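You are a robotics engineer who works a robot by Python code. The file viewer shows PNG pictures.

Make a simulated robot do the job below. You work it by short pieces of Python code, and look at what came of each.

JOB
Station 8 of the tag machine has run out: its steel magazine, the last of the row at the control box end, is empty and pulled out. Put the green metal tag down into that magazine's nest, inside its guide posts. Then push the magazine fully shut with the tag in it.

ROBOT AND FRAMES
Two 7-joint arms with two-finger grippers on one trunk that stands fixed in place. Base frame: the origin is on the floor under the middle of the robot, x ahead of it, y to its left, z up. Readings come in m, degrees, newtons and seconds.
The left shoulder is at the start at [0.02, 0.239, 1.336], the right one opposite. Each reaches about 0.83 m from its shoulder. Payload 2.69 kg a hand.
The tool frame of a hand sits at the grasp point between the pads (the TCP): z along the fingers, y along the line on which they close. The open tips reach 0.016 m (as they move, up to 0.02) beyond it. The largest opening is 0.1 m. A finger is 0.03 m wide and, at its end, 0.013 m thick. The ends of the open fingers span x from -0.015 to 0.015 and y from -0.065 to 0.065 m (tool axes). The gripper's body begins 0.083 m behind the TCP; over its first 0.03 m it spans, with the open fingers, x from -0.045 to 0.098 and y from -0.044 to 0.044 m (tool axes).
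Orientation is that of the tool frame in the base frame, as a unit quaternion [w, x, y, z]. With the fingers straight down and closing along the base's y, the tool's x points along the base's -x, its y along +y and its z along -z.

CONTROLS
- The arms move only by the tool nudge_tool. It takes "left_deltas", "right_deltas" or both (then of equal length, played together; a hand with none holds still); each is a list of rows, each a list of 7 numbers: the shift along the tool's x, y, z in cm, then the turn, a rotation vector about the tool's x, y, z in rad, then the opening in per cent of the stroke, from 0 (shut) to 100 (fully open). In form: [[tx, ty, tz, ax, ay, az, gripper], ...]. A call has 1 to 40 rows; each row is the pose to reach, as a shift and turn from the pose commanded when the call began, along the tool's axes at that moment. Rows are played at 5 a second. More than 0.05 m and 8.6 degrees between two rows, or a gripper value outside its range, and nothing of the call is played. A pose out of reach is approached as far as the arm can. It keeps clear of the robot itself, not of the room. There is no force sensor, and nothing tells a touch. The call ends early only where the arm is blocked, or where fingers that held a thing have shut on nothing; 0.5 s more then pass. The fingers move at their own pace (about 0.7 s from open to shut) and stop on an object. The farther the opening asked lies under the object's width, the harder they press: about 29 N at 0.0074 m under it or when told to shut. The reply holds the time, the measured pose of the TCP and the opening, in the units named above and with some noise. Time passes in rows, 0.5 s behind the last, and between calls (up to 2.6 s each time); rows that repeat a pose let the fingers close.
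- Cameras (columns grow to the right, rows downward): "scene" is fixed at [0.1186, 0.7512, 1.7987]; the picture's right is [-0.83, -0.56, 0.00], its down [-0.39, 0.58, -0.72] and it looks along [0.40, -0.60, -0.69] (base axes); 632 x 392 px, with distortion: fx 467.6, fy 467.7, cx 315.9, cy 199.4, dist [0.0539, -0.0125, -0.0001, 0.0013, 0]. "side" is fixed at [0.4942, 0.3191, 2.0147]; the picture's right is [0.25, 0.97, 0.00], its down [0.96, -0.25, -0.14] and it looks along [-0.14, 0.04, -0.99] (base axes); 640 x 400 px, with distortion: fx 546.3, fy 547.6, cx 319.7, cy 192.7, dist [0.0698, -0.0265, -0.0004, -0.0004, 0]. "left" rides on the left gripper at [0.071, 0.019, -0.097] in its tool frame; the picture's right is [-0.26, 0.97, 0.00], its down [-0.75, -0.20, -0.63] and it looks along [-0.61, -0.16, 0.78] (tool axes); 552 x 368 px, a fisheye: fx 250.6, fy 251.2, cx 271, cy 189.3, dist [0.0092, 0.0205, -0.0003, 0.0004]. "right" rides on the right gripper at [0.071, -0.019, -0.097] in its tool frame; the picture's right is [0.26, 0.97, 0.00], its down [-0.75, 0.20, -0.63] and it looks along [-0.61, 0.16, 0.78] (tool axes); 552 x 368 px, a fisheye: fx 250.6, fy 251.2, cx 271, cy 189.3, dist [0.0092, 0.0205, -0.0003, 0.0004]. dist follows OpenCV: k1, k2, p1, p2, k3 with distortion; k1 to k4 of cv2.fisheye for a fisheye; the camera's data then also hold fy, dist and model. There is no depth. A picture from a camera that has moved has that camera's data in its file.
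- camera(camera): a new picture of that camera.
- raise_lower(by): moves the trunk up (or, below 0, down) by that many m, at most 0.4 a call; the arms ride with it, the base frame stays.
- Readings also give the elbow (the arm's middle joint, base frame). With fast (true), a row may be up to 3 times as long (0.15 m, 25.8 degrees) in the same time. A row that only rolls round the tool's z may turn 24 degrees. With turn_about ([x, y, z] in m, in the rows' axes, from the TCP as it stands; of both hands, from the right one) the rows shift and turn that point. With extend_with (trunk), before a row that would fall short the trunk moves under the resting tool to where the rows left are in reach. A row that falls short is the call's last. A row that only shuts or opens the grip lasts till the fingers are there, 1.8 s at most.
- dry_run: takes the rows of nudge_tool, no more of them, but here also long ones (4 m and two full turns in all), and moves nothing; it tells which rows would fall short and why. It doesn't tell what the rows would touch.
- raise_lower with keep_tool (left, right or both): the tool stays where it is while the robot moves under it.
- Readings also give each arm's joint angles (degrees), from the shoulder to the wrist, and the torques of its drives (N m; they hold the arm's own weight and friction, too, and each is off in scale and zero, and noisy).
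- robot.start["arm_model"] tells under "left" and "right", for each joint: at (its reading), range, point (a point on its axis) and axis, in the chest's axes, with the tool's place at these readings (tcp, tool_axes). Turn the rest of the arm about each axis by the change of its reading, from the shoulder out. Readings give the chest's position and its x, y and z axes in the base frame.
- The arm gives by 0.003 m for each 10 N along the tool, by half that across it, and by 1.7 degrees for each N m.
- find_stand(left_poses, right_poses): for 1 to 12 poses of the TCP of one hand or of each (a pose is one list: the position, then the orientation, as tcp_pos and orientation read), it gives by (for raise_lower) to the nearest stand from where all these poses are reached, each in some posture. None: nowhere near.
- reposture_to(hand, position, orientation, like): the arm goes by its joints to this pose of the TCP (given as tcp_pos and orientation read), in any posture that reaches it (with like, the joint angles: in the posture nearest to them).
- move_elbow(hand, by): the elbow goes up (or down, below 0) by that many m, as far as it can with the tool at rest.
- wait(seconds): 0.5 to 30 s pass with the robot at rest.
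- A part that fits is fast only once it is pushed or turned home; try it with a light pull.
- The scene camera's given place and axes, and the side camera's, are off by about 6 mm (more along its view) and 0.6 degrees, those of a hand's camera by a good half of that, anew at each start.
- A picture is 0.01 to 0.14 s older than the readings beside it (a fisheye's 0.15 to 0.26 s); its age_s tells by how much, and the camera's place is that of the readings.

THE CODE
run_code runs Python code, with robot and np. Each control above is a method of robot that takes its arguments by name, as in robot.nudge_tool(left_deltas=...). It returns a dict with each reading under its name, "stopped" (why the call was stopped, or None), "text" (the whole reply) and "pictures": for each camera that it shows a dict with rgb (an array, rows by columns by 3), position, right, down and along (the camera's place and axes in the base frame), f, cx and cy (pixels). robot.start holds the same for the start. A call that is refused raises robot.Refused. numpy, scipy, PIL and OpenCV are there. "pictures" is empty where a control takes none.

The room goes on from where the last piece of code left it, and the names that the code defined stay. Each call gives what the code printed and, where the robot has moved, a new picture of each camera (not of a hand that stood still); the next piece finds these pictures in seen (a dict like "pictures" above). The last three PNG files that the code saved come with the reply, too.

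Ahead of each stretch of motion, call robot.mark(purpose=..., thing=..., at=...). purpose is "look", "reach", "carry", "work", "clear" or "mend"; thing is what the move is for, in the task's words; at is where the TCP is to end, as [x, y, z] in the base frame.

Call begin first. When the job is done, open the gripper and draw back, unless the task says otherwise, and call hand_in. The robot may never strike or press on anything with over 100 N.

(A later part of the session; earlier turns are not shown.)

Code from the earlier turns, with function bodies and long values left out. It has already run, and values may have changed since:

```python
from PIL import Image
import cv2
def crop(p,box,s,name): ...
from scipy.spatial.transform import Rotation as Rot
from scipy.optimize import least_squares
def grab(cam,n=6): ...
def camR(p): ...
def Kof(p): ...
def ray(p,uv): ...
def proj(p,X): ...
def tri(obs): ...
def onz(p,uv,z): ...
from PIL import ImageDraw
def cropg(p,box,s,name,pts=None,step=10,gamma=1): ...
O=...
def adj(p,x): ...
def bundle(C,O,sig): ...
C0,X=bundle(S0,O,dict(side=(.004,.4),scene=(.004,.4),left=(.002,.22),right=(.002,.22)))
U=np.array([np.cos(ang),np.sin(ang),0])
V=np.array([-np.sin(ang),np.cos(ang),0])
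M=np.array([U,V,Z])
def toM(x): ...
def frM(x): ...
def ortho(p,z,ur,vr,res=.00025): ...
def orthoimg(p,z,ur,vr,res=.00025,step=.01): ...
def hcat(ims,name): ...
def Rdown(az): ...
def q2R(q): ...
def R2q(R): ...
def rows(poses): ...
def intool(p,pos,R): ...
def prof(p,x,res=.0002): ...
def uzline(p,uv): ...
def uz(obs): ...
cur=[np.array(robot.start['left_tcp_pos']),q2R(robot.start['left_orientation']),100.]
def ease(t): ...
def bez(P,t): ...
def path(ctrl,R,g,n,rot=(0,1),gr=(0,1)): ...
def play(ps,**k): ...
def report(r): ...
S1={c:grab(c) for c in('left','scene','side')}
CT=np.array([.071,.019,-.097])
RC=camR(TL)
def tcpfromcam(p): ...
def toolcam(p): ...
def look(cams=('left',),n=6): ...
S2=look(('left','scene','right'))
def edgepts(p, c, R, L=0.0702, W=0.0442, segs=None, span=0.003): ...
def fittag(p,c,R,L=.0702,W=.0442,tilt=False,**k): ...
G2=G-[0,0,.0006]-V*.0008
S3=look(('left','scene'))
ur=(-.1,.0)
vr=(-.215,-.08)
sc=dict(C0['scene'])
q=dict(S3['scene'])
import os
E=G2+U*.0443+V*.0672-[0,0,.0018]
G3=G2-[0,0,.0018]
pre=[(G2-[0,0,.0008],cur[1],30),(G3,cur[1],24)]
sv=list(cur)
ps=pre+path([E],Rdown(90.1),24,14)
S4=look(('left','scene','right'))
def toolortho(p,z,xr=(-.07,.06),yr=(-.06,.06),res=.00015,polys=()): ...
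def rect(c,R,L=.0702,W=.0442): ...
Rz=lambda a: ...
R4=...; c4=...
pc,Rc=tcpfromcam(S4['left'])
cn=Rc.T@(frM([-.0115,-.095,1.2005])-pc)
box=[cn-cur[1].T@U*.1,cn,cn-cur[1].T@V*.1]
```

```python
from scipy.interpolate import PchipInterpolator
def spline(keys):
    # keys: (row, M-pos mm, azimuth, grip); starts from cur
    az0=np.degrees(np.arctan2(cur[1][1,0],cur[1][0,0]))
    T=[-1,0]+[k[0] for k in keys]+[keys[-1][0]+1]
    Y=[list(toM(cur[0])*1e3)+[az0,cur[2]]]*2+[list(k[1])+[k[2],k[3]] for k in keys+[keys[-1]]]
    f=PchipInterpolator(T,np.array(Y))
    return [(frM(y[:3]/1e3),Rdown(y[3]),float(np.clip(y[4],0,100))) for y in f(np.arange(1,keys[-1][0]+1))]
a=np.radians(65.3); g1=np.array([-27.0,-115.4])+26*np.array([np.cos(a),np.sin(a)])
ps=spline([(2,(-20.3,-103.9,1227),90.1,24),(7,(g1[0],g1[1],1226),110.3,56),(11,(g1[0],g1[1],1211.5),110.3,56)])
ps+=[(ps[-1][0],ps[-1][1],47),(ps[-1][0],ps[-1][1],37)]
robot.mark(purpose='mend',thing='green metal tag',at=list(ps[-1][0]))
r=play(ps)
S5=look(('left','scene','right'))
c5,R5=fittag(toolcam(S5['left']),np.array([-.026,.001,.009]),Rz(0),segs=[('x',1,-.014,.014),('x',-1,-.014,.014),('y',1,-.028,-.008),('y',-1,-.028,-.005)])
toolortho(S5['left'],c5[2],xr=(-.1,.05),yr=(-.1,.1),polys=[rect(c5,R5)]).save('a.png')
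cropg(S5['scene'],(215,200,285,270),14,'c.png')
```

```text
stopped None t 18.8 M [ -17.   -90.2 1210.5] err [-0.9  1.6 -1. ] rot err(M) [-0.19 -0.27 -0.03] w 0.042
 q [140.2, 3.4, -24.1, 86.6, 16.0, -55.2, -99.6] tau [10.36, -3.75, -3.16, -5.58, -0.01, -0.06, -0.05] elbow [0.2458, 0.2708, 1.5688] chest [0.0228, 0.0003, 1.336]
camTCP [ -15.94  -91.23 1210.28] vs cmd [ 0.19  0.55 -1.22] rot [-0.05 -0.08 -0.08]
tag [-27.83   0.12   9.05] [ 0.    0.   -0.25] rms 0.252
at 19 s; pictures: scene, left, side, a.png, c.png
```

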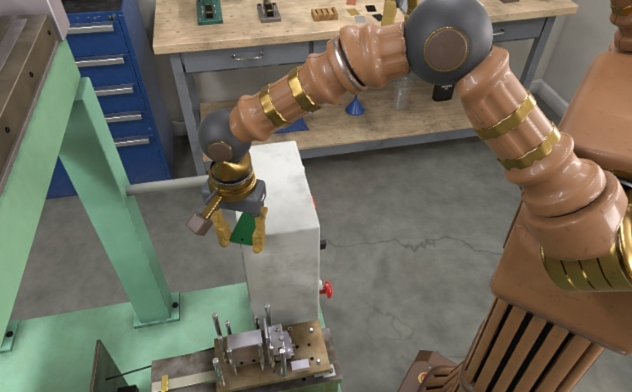

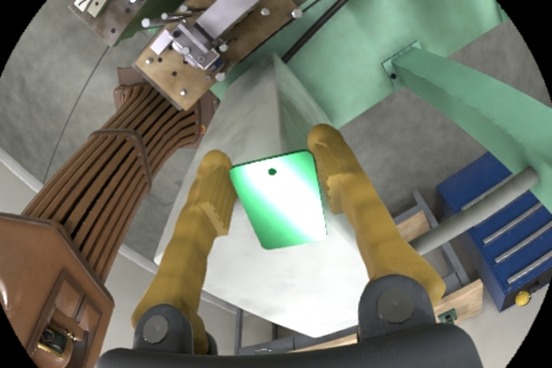

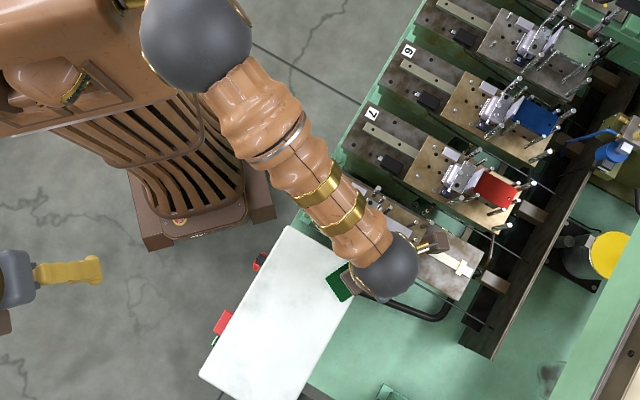

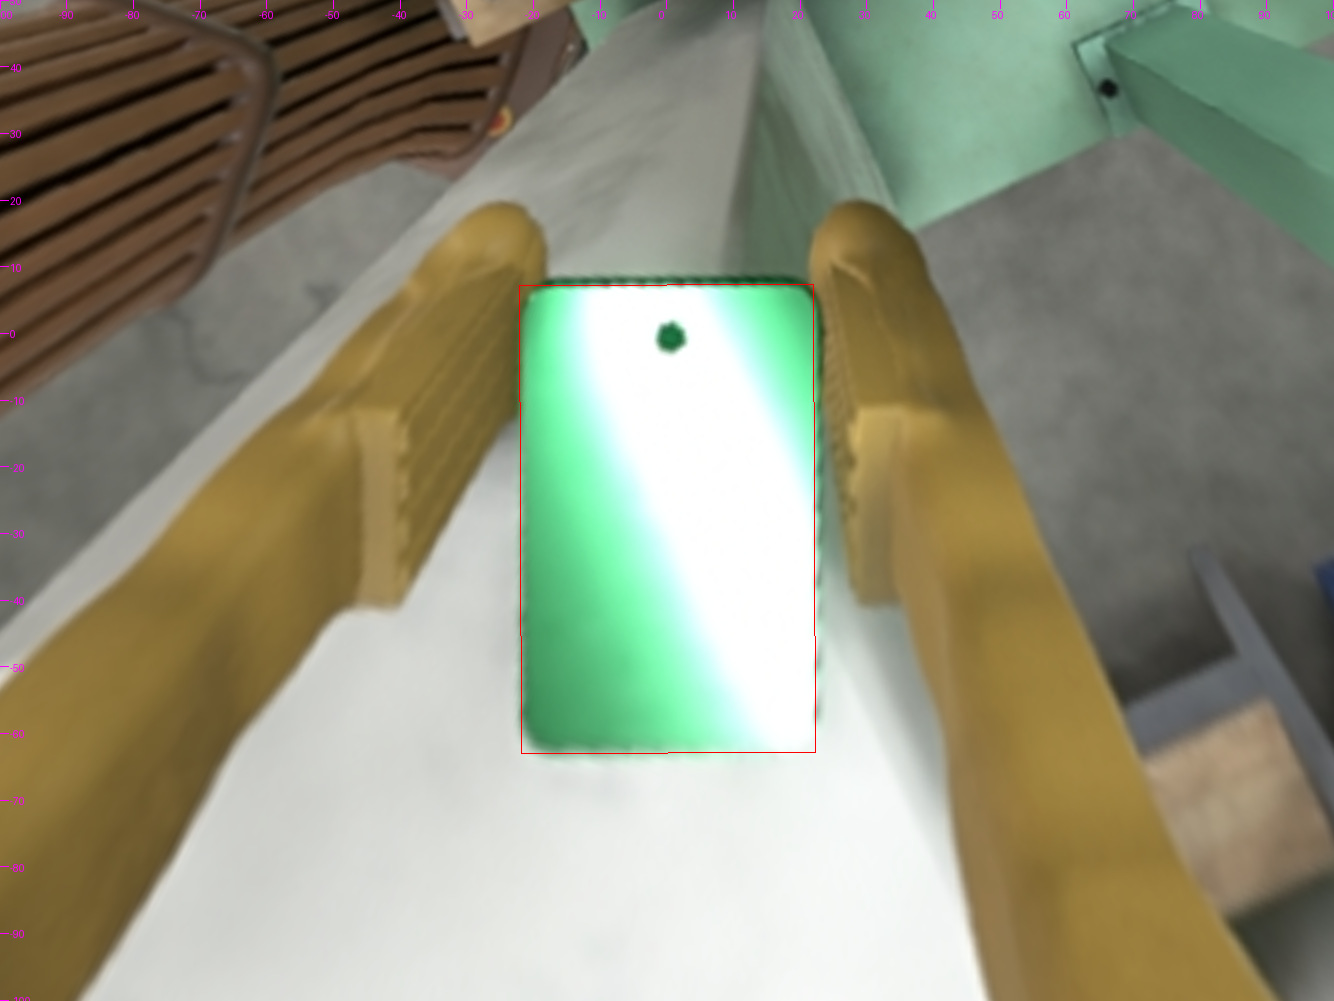

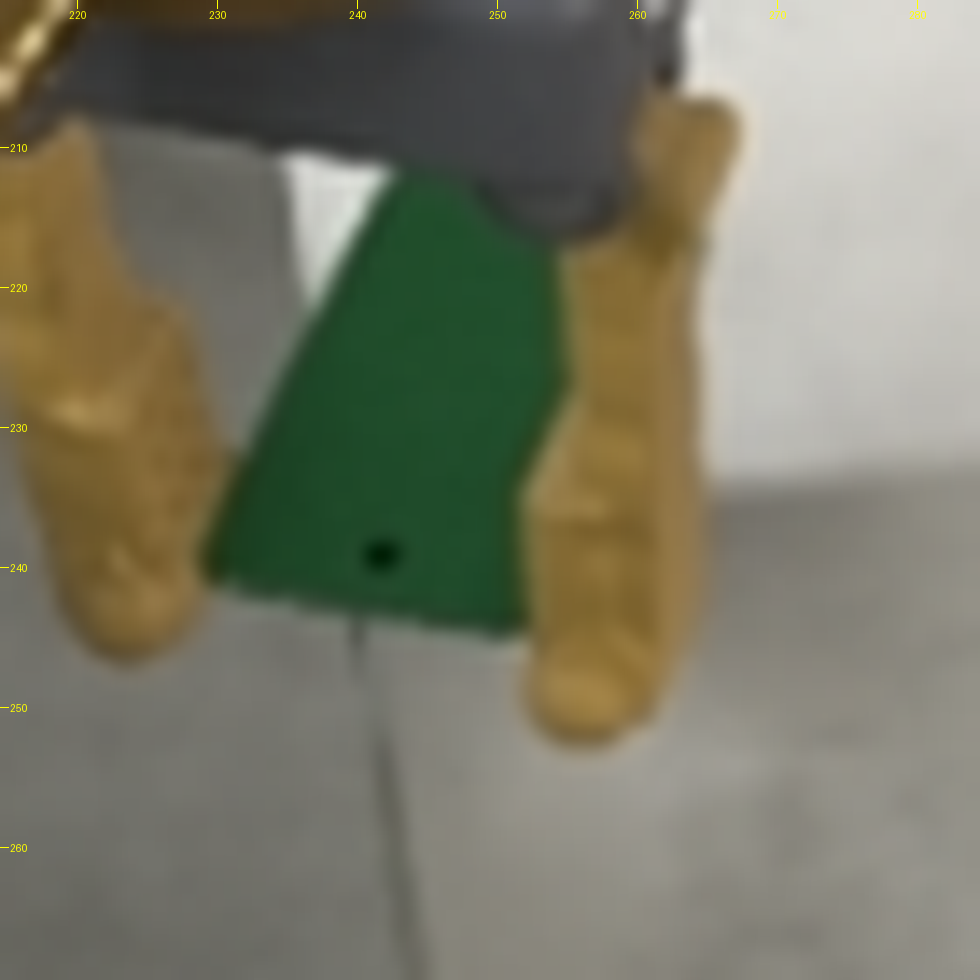

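```python
ps=spline([(6,(-0.7,-84.9,1211.7),90,37)])
robot.mark(purpose='mend',thing='green metal tag',at=list(ps[-1][0]))
r=play(ps)
S6=look(('left','scene','right','side'))
c6,R6=fittag(toolcam(S6['left']),c5,R5,segs=[('x',1,-.014,.014),('x',-1,-.014,.014),('y',1,-.028,-.008),('y',-1,-.028,-.005)],tilt=True)
cn=cur[1].T@(frM([-.011,-.0952,1.2005])-cur[0])+[0,.0008,0]; print(cn)
box=[cn-cur[1].T@U*.1,cn,cn-cur[1].T@V*.1]
toolortho(S6['left'],c6[2]+.001,xr=(-.1,.05),yr=(-.1,.1),polys=[rect(c6,R6),box]).save('a.png')
hcat([orthoimg(S6[c],1.2015,(-.08,.03),(-.16,-.05),.00025) for c in('scene','right','side')],'b.png')
```

```text
stopped None t 20.6 M [  -2.2  -84.2 1209.4] err [-1.5  0.7 -2.3] rot err(M) [0.23 0.11 0.  ] w 0.042
 q [140.2, 8.7, -20.5, 83.2, 8.3, -56.1, -115.8] tau [11.08, -3.69, -2.18, -5.46, -0.05, 0.13, -0.09] elbow [0.2439, 0.2967, 1.5632] chest [0.0229, 0.0003, 1.336]
camTCP [-5.00000e-02 -8.34600e+01  1.21121e+03] vs cmd [ 0.65  1.44 -0.49] rot [ 0.16  0.19 -0.05]
tag [-27.96   0.96   9.5 ] [ 0.88 -0.51  0.88] rms 0.317
[-0.0145664  0.0008     0.0112   ]
at 21 s; pictures: scene, left, side, a.png, b.png
```

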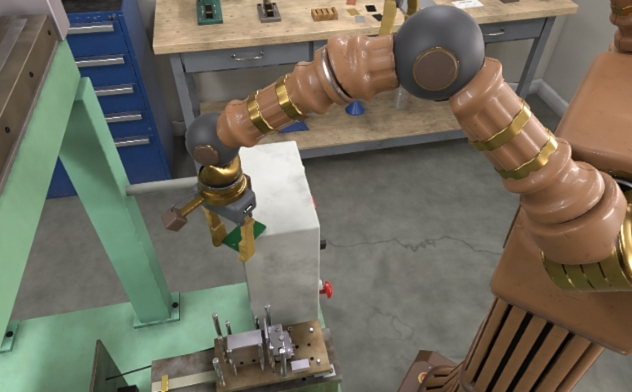

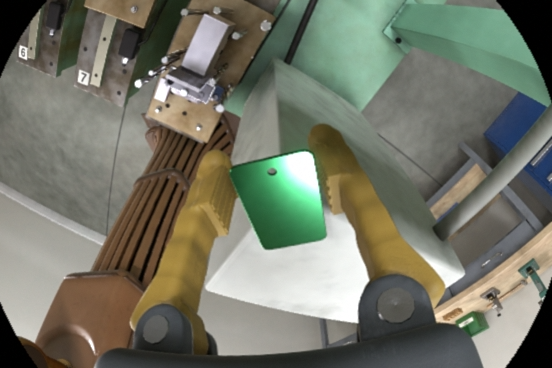

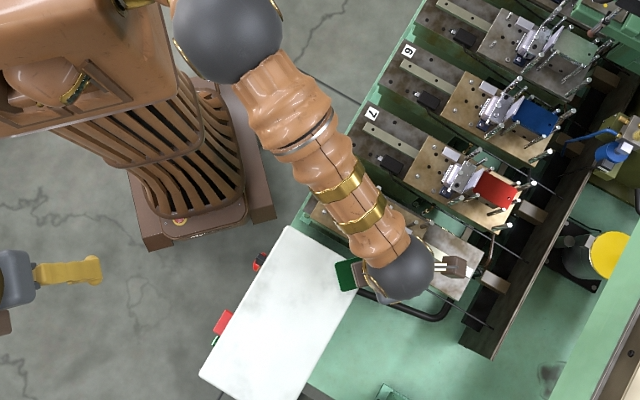

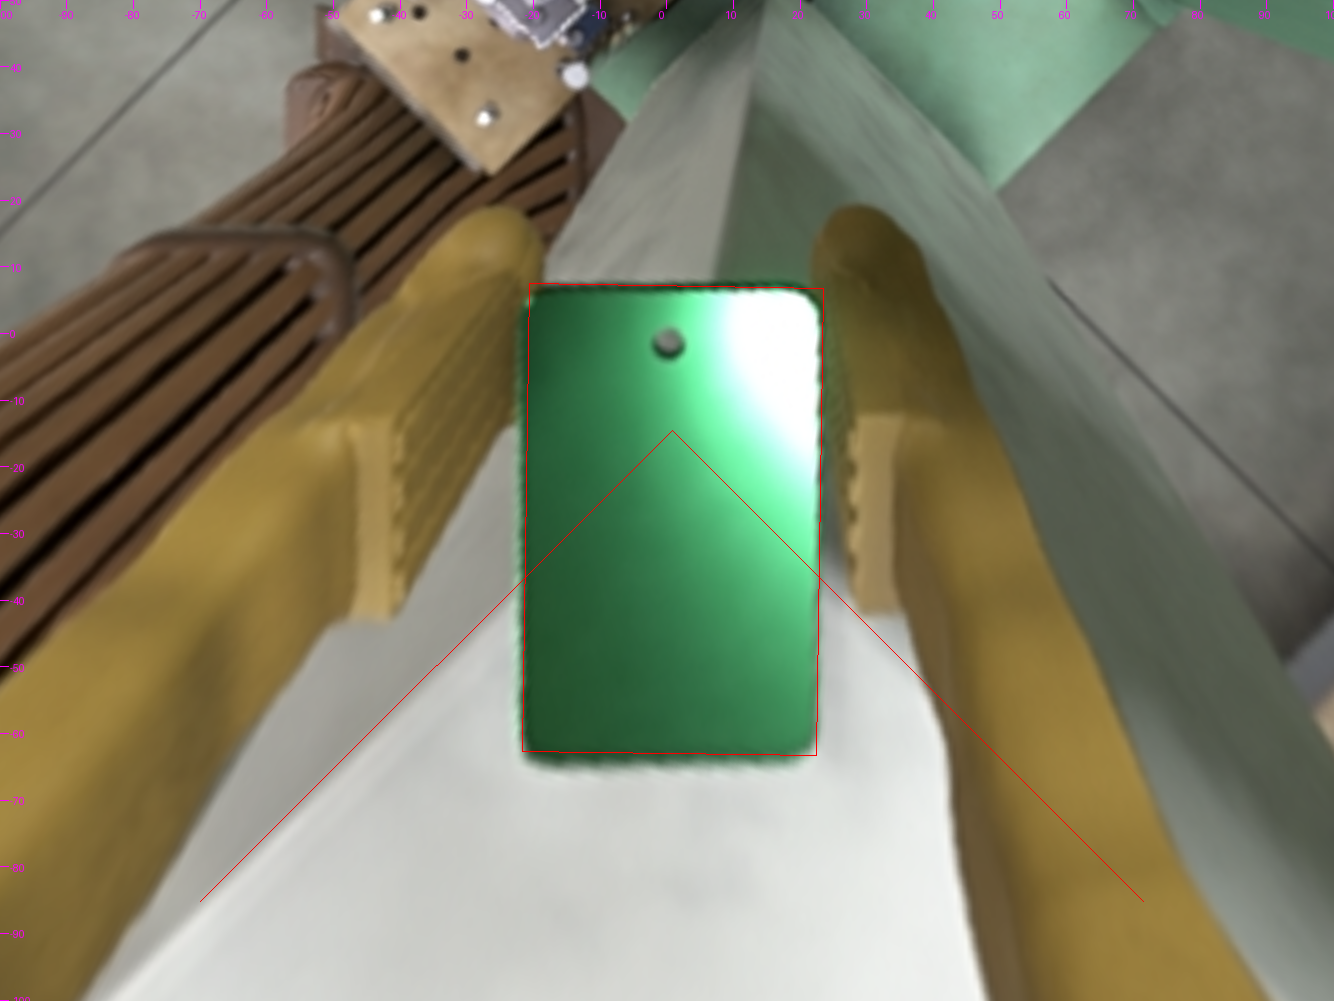

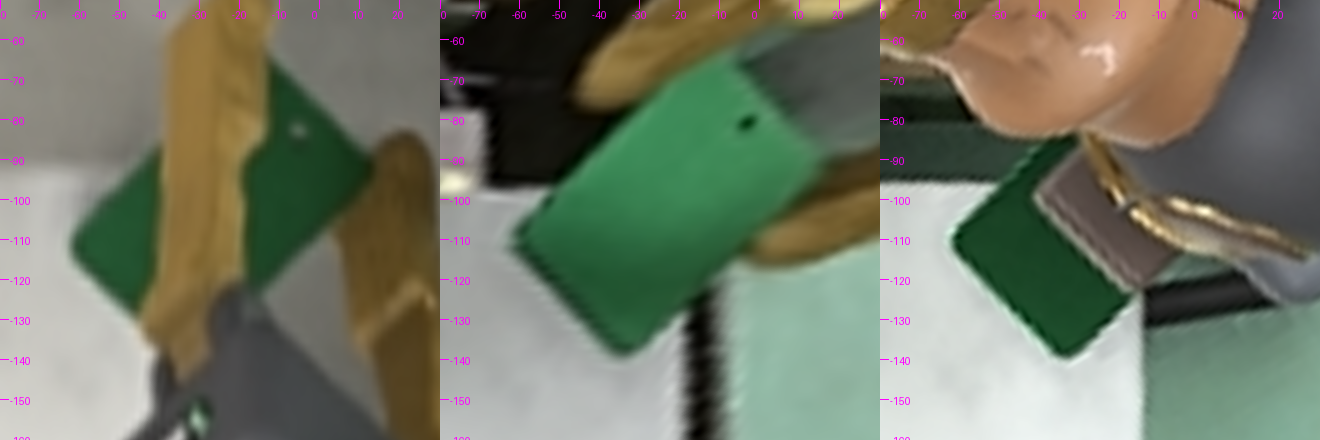

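```python
p1=np.array([0.1,-86.9,1211.4]); p2=p1+np.array([-23*.7071,-23*.7071,-.8])
ps=spline([(2,p1,90,37)])
ps+=[(ps[-1][0],ps[-1][1],46),(ps[-1][0],ps[-1][1],54)]
for t in np.arange(1,6)/5: ps.append((frM((p1+(p2-p1)*ease(t))/1e3),Rdown(90),54))
ps+=[(ps[-1][0],ps[-1][1],47),(ps[-1][0],ps[-1][1],36)]
robot.mark(purpose='mend',thing='green metal tag',at=list(ps[-1][0]))
r=play(ps)
S7=look(('left','scene','right','side'))
SEG=[('x',1,-.014,.014),('x',-1,-.014,.014),('y',1,.023,.029),('y',-1,.023,.029),('y',-1,-.028,-.015)]
c7,R7=fittag(toolcam(S7['left']),np.array([-.0045,.0006,.0085]),Rz(0),segs=SEG,tilt=False)
toolortho(S7['left'],c7[2],xr=(-.08,.07),yr=(-.1,.1),polys=[rect(c7,R7)]).save('a.png')
```

```text
stopped None t 24.3 M [ -17.4 -102.2 1210.2] err [-1.2  1.  -0.4] rot err(M) [ 0.23 -0.11 -0.16] w 0.0425
 q [140.9, 6.3, -18.8, 85.3, 8.8, -54.9, -113.7] tau [10.79, -2.87, -2.47, -5.61, 0.01, 0.0, -0.08] elbow [0.2422, 0.2819, 1.5667] chest [0.0227, 0.0003, 1.336]
camTCP [ -17.81 -101.73 1210.55] vs cmd [-1.64  1.43 -0.05] rot [ 0.25 -0.18 -0.27]
tag [-2.41  1.24  7.97] [-0.   -0.   -1.07] rms 0.416
at 24 s; pictures: scene, left, side, a.png
```

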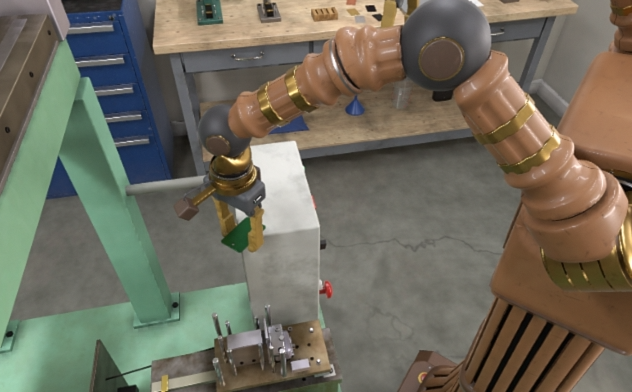

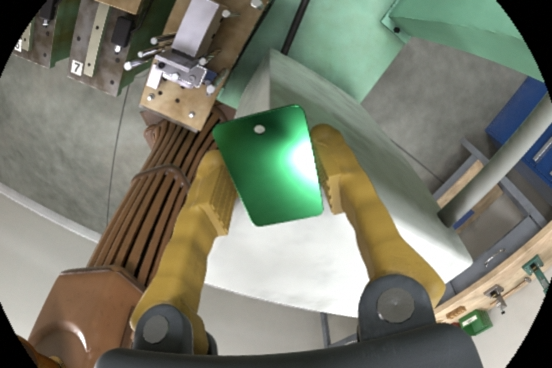

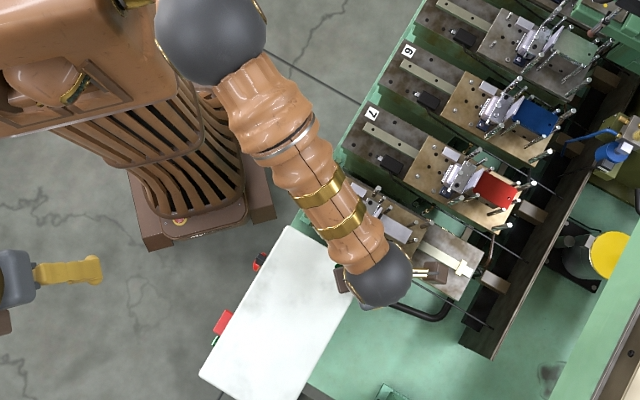

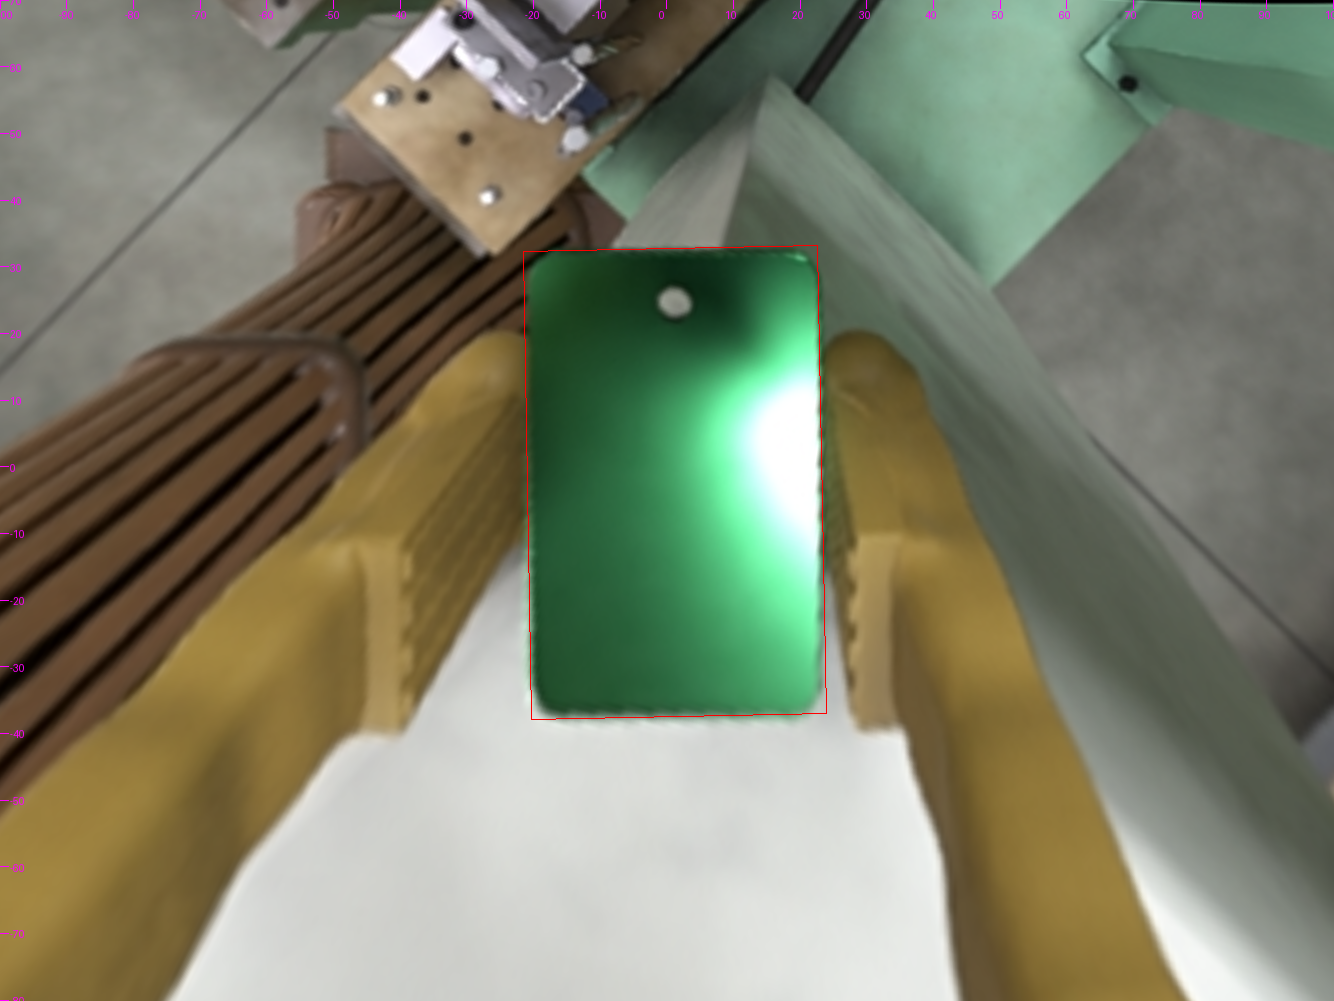

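```python
c7,R7=fittag(toolcam(S7['left']),c7,R7,segs=SEG,tilt=True)
Hn=frM([.005,0,1.096])
robot.mark(purpose='carry',thing='green metal tag',at=list(frM([.005,0,1.053])))
ps=path([frM([-.013,-.09,1.24]),frM([.005,.0,1.25]),frM([.005,0,1.2]),Hn],Rdown(45),36,15,rot=(.1,.75))
print(robot.dry_run(left_deltas=rows(ps))['text'])
r=play(ps)
S8=look(('left','scene','right','side'))
c8,R8=fittag(toolcam(S8['left']),c7,R7,segs=SEG,tilt=True)
cropg(S8['left'],(170,30,390,260),5,'a.png')
cropg(S8['scene'],(190,270,330,392),9,'b.png')
```

```text
tag [-2.56  1.02  8.27] [-1.36 -0.29 -1.13] rms 0.383
every row is in reach
stopped None t 27.7 M [   2.9    1.6 1093. ] err [-2.1  1.6 -3. ] rot err(M) [ 0.06 -0.15  0.03] w 0.0425
 q [136.3, 28.0, -14.4, 92.0, -14.1, -38.2, -154.0] tau [9.64, -6.75, -0.07, -4.28, -0.01, 0.12, -0.05] elbow [0.237, 0.3973, 1.5178] chest [0.0228, 0.0004, 1.3358]
camTCP [3.41000e+00 4.40000e-01 1.09389e+03] vs cmd [-1.59  0.44 -2.11] rot [ 0.14 -0.12  0.  ]
tag [-3.61  0.89  8.59] [0.71 0.49 0.9 ] rms 0.552
at 28 s; pictures: scene, left, side, a.png, b.png
```

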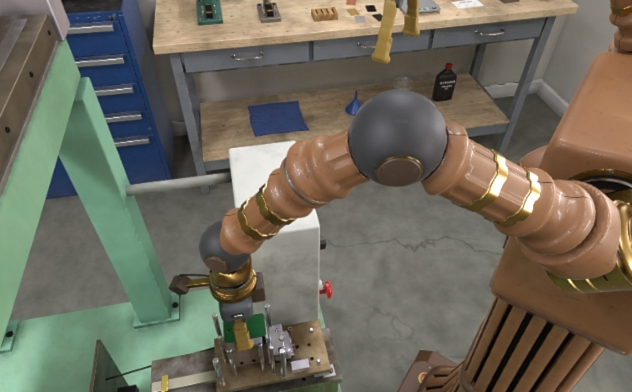

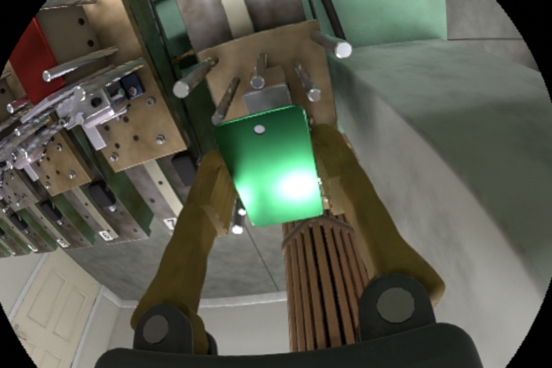

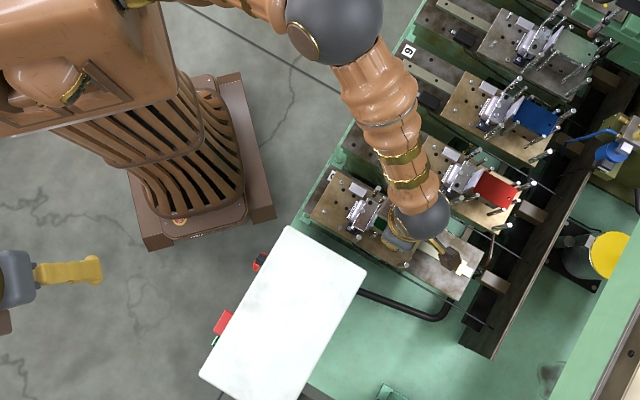

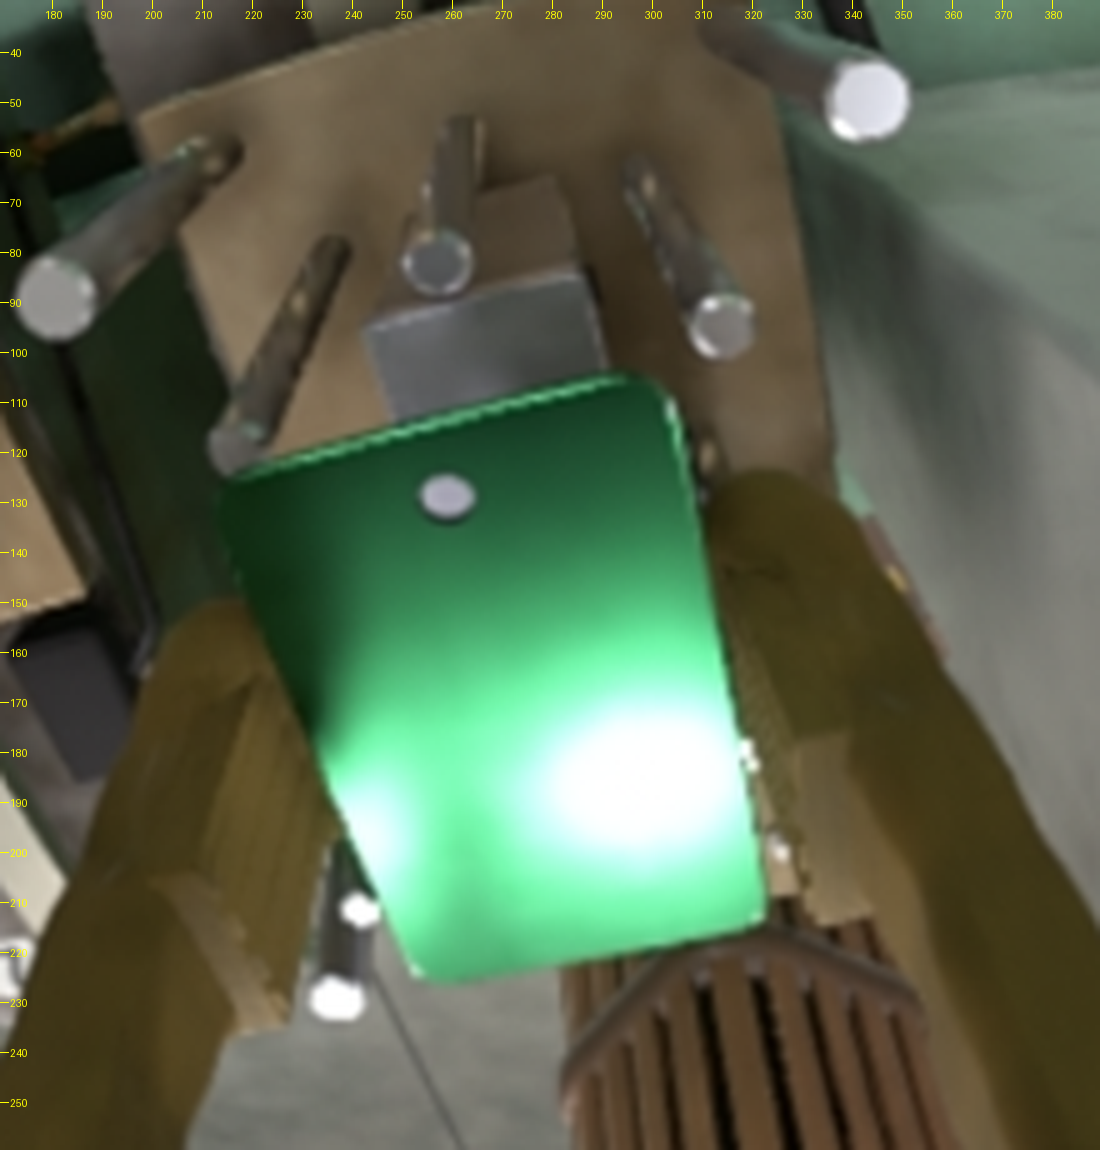

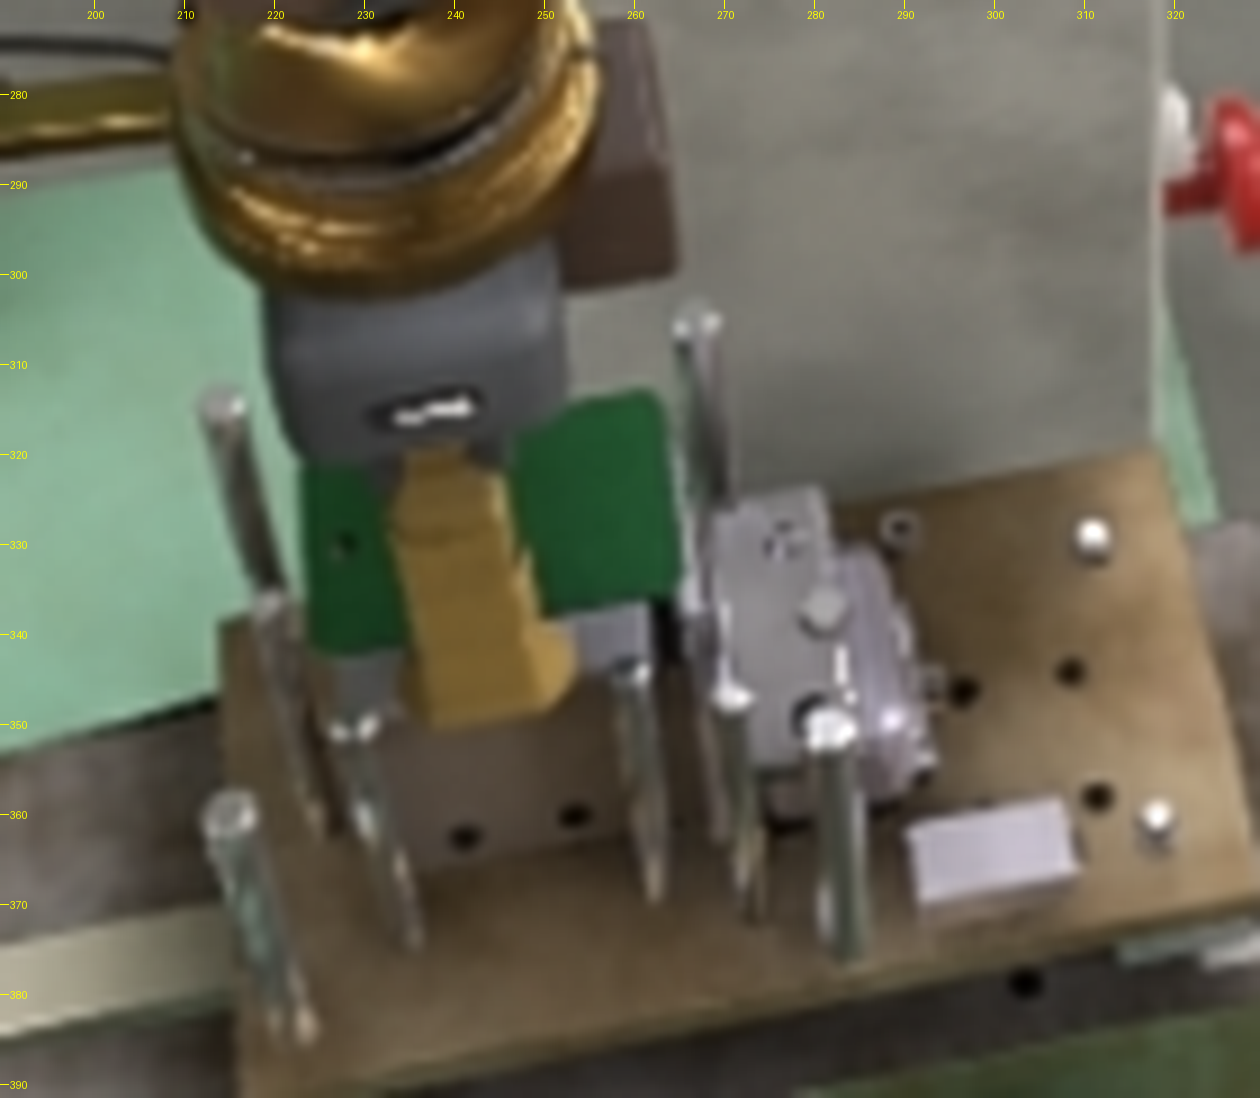

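```python
f8=lambda x,y:(170+x/5-.5,30+y/5-.5)
o8=dict(pE=f8(437,262),pB=f8(723,325),pC=f8(238,447),T2=f8(868,100),T3=f8(57,298),pF=f8(360,910),T4=f8(337,1000),n2=f8(580,272),n3=f8(361,326))
XM={n:toM(X[n]) for n in X}
for n in('pA','pB','pC','pD','pE','pF','T1','T2','T3','T4'): XM[n][2]=1.0632
for n in('n1','n2','n3','n4'): XM[n][2]=1.0425
def pnp(p,o,XM,rs=.3):
    tc=toolcam(p); R0=M@cur[1]; t0=toM(cur[0]); ns=list(o)
    def res(x):
        R=Rot.from_rotvec(x[3:]).as_matrix()@R0
        return np.r_[((proj(tc,(np.array([XM[n] for n in ns])-t0-x[:3])@R)-np.array([o[n] for n in ns]))/.5).ravel(),x[3:]/np.radians(rs)]
    s=least_squares(res,np.zeros(6),x_scale=.001)
    print('tool in nest',np.round((t0+s.x[:3])*1e3,2),np.round(np.degrees(s.x[3:]),2),dict(zip(ns,np.round(s.fun[:-3].reshape(-1,2)*.5,1).tolist())))
    return t0+s.x[:3],Rot.from_rotvec(s.x[3:]).as_matrix()@R0
t8,Rt8=pnp(S8['left'],o8,XM)
zt=t8[2]-1.0632
hcat([toolortho(S8['left'],zt,xr=(-.07,.06),yr=(-.055,.055),res=.00014),toolortho(S8['left'],.0085,xr=(-.07,.06),yr=(-.04,.04),res=.00014,polys=[rect(np.array([-.003,.001,0]),np.eye(3))])],'a.png')
cropg(S6['left'],(125,0,285,150),8,'b.png')
hcat([orthoimg(S8[c],t8[2]-.0085,(-.06,.06),(-.06,.06),.00018) for c in('scene','side')],'c.png')
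```

```text
tool in nest [  -1.6     3.85 1093.31] [-0.09 -0.27  0.06] {'pE': [-0.0, 0.5], 'pB': [0.2, 0.8], 'pC': [-0.0, 0.0], 'T2': [-0.5, 0.2], 'T3': [-0.0, 0.0], 'pF': [0.4, 0.2], 'T4': [0.1, 0.1], 'n2': [0.4, -0.8], 'n3': [-0.4, -1.2]}
at 28 s; pictures: a.png, b.png, c.png
```

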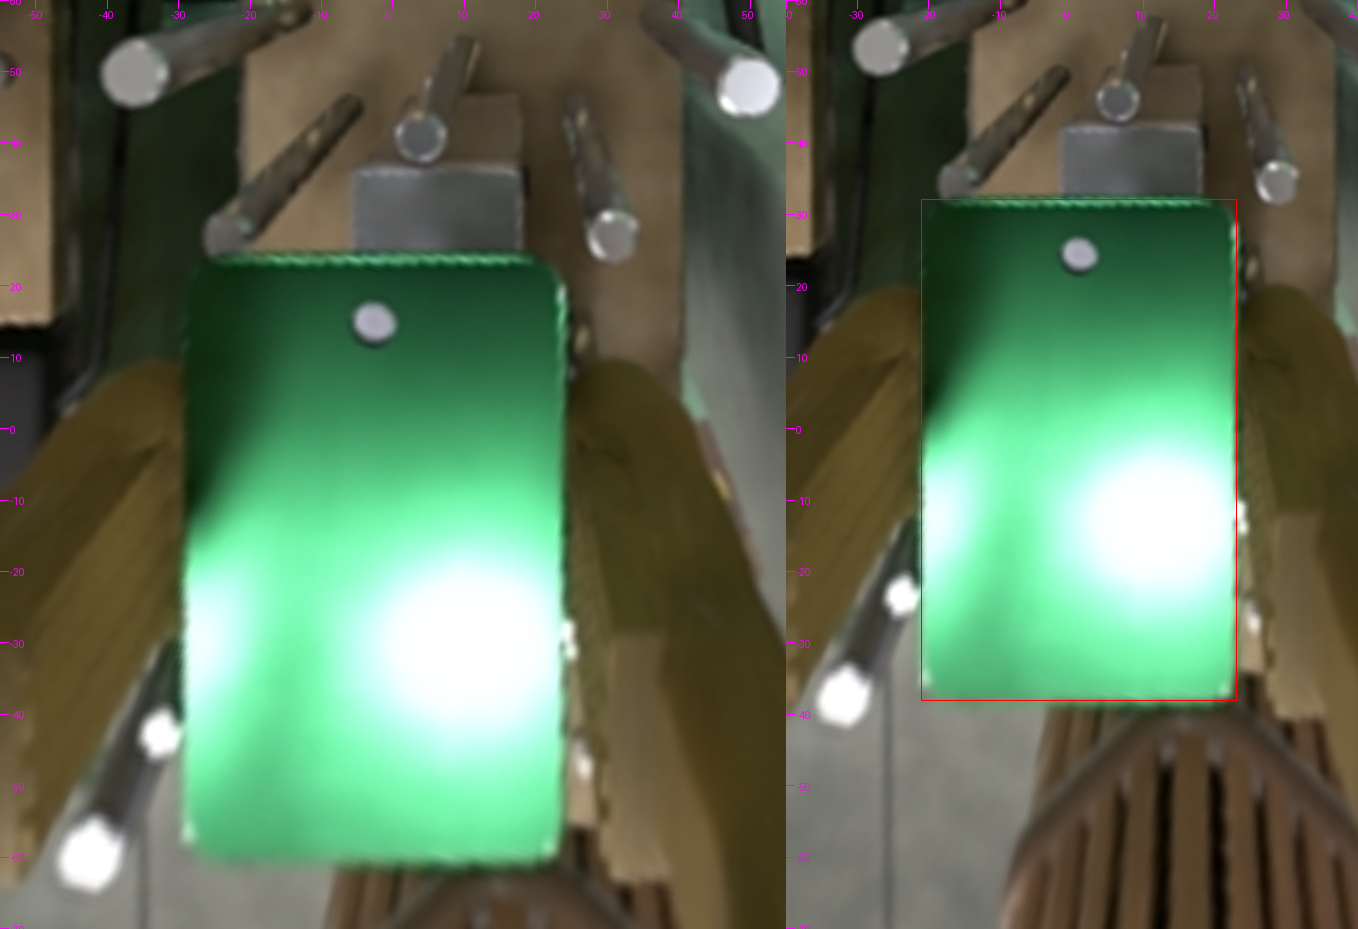

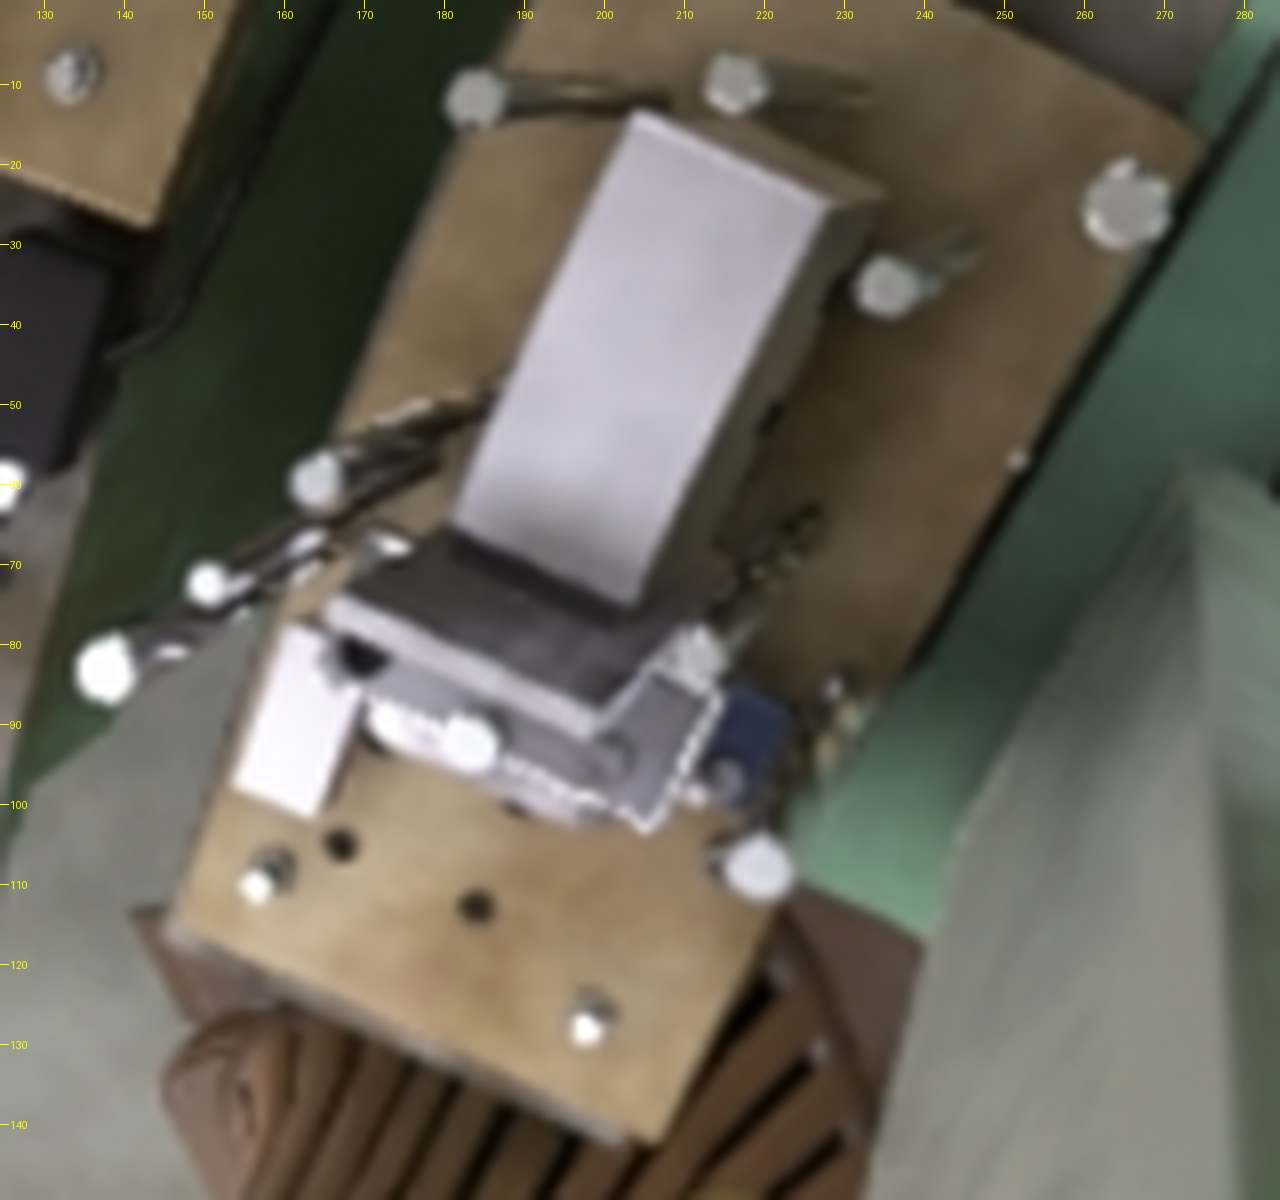

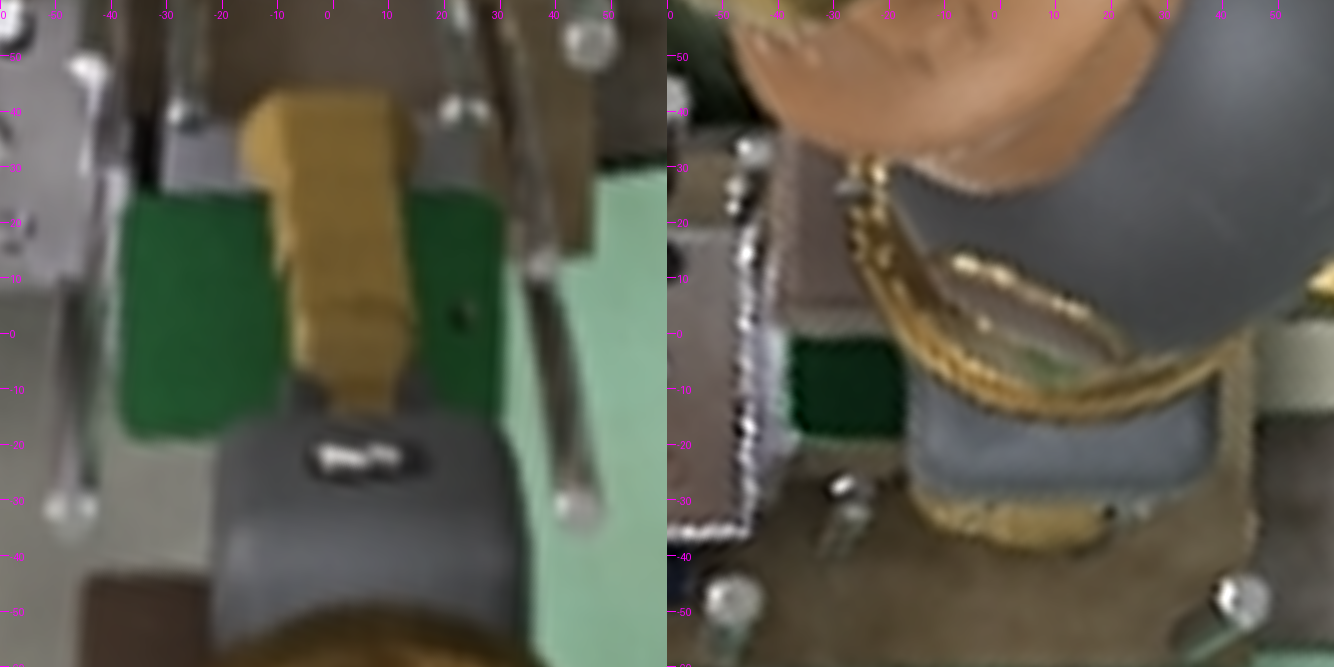

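```python
f6=lambda x,y:(125+x/8-.5,y/8-.5)
o6=dict(pC=f6(474,99),pE=f6(736,83),pB=f6(886,287),T2=f6(1126,206),pD=f6(317,481),pA=f6(694,657),pF=f6(207,583),T4=f6(105,669),T1=f6(758,868),n3=f6(638,111),n2=f6(830,201),n1=f6(634,607),n4=f6(453,523),h1=f6(341,845),h2=f6(477,907))
sv=list(cur);cur[0],cur[1]=frM([-.0007,-.0849,1.2117]),Rdown(90)
t6,Rt6=pnp(S6['left'],o6,XM,rs=.5);cur[:]=sv
def worldcam(p,t,R):
    q=dict(p);q['position']=frM(t+R@CT);q['right'],q['down'],q['along']=(M.T@R@RC).T;return q
W6=worldcam(S6['left'],t6,Rt6);W8=worldcam(S8['left'],t8,Rt8)
O2={k:dict(v) for k,v in O.items()};O2['w6']=o6;O2['w8']=o8
O2['w6'].update(b1=f6(602,716),b2=f6(336,593),k=f6(468,741));O2['scene'].update(b1=(263.2,317.8),b2=(265.4,337.8));O2['side'].update(b1=(371.8,226.3),b2=(382.2,207.8));O2['left'].update(b1=(255.2,111.2));
CC=dict(C0);CC['w6']=W6;CC['w8']=W8
import io,contextlib
with contextlib.redirect_stdout(io.StringIO()):
    C2,X2=bundle(CC,O2,dict(side=(.002,.2),scene=(.002,.2),left=(.001,.1),right=(.001,.1),w6=(.004,.6),w8=(.004,.6)))
for n in X2: print(n,np.round(toM(X2[n])*1e3,1))
p,R=tcpfromcam(C2['w8']);print(toM(p)*1e3,np.degrees(M@Rot.from_matrix(R@cur[1].T).as_rotvec()),toM(p+R@[-.0032,.0011,.0085])*1e3)
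hcat([orthoimg(C2['w6'],1.0632,(-.07,.06),(-.06,.06),.00012)],'a.png')
```

```text
tool in nest [  -6.57  -83.24 1209.04] [-0.02  0.24  0.29] {'pC': [0.3, -0.3], 'pE': [-0.4, -0.0], 'pB': [0.0, 0.6], 'T2': [-0.6, 0.6], 'pD': [-0.3, 0.1], 'pA': [0.6, -0.2], 'pF': [0.1, 0.2], 'T4': [0.3, 0.3], 'T1': [0.2, 0.0], 'n3': [0.1, -0.8], 'n2': [0.2, 0.1], 'n1': [-0.4, -0.5], 'n4': [-0.2, -0.7], 'h1': [0.0, 0.3], 'h2': [0.1, 0.5]}
T1 [ -47.5  -45.9 1064.4]
T2 [  46.5  -45.8 1063.1]
T3 [  48.1   40.1 1063.3]
T4 [ -61.1   46.1 1063.6]
b1 [ -37.2  -19.2 1066.4]
b2 [ -37.2   18.6 1065.8]
c1 [-145.4  -52.1  974.7]
c2 [ 59.  -52.5 972.5]
c4 [-145.7   51.1  972.9]
h1 [-115.9   25.1  977.1]
h2 [-115.9   -2.9  977.1]
h3 [-92.8  -3.2 976.9]
h4 [-92.9  25.  977.1]
k [ -64.9    1.4 1028.2]
n1 [ -30.   -14.3 1043. ]
n2 [  29.3  -13.4 1043. ]
n3 [  29.7   13.5 1043.9]
n4 [ -30.    13.1 1043. ]
pA [ -25.4  -26.7 1064.7]
pB [  25.3  -26.8 1062.3]
pC [  25.4   27.2 1063.3]
pD [ -25.6   26.9 1064.2]
pE [3.9200e+01 3.0000e-01 1.0624e+03]
pF [ -44.    36.2 1063.8]
s7c1 [-26.8  99.  974.2]
s7h2 [  3.8 147.6 976.2]
s7h3 [ 26.4 147.5 976.8]
th [ -67.9 -143.  1202.1]
[  -1.56859228    3.91740673 1093.58098799] [-0.05331669 -0.09162482  0.19126493] [  -4.75129318    2.79884175 1085.07691677]
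at 28 s; pictures: a.png
```

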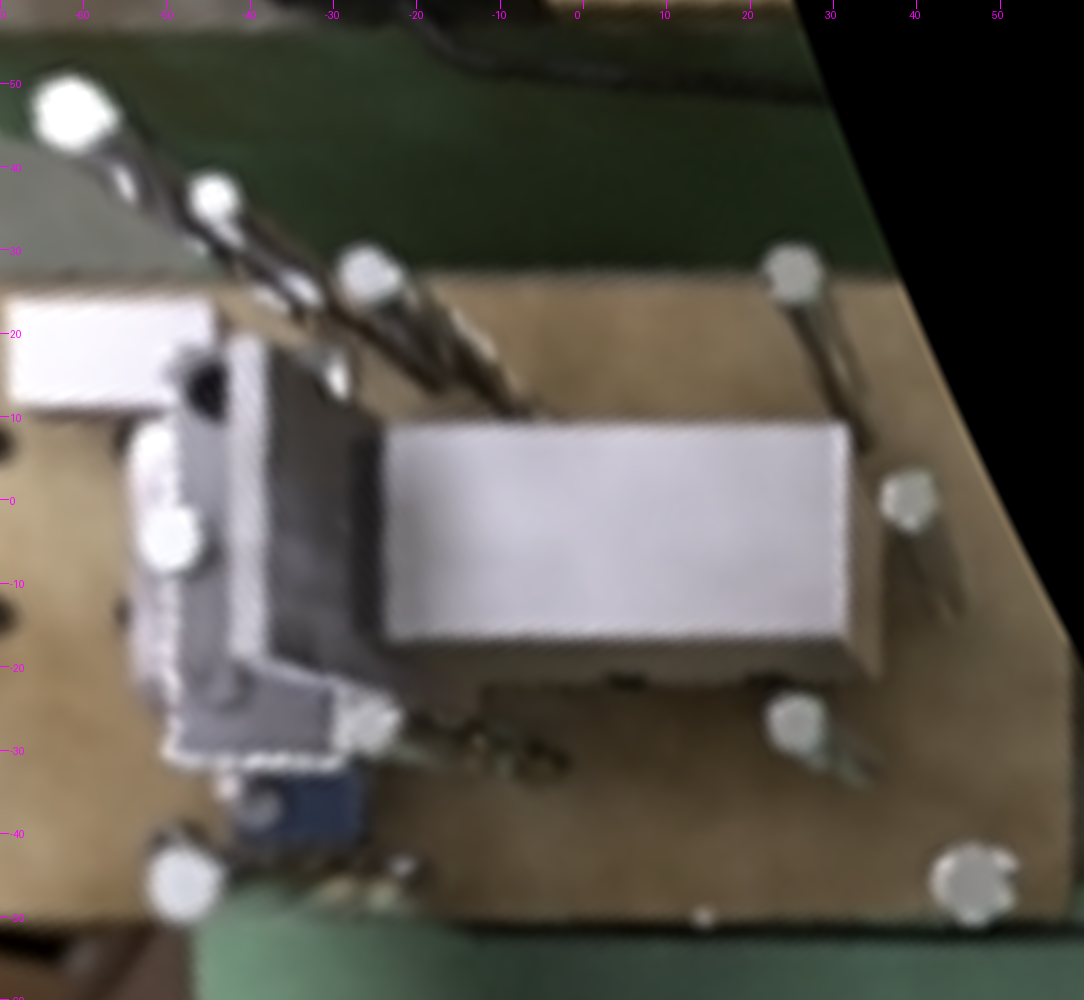

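```python
Q=frM([.0087,-.0028,1.0815])
r=play(path([Q+[0,0,.007],Q],Rdown(44.9),36,5))
S9=look(('left','scene','side'))
def track(Wref,p,t,R,names,X,z=None,half=.006):
    # match post tops between ortho views
    Wn=worldcam(p,t,R); o={}
    for n in names:
        c=toM(X[n]); res=.0001
        a,_,_=ortho(Wref,c[2],(c[0]-half,c[0]+half),(c[1]-half,c[1]+half),res)
        b,_,_=ortho(Wn,c[2],(c[0]-half-.003,c[0]+half+.003),(c[1]-half-.003,c[1]+half+.003),res)
        m=cv2.matchTemplate(b,a,cv2.TM_CCOEFF_NORMED); _,sc,_,l=cv2.minMaxLoc(m)
        o[n]=proj(Wn,frM(c+[l[0]*res-.003,-(l[1]*res-.003),0])); print(n,round(sc,2),l,end='; ')
    return o
toolortho(S9['left'],.0162,xr=(-.07,.06),yr=(-.06,.06),res=.00012).save('a.png')
cropg(S9['left'],(150,30,380,260),5,'b.png')
hcat([orthoimg(S9[c],1.070,(-.06,.06),(-.06,.06),.00018) for c in('scene','side')],'c.png')
```

```text
stopped None t 29.0 M [   8.3   -4.4 1079.5] err [-0.4 -1.6 -2. ] rot err(M) [ 0.06 -0.15  0.13] w 0.0425
 q [133.6, 28.5, -13.3, 90.3, -14.0, -37.3, -153.9] tau [9.8, -6.99, -0.03, -4.09, 0.0, 0.12, -0.06] elbow [0.2423, 0.4, 1.507] chest [0.0227, 0.0004, 1.3358]
camTCP [   9.15   -1.9  1081.42] vs cmd [ 0.45  0.9  -0.08] rot [ 0.13 -0.18  0.14]
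at 29 s; pictures: scene, left, side, a.png, b.png, c.png
```

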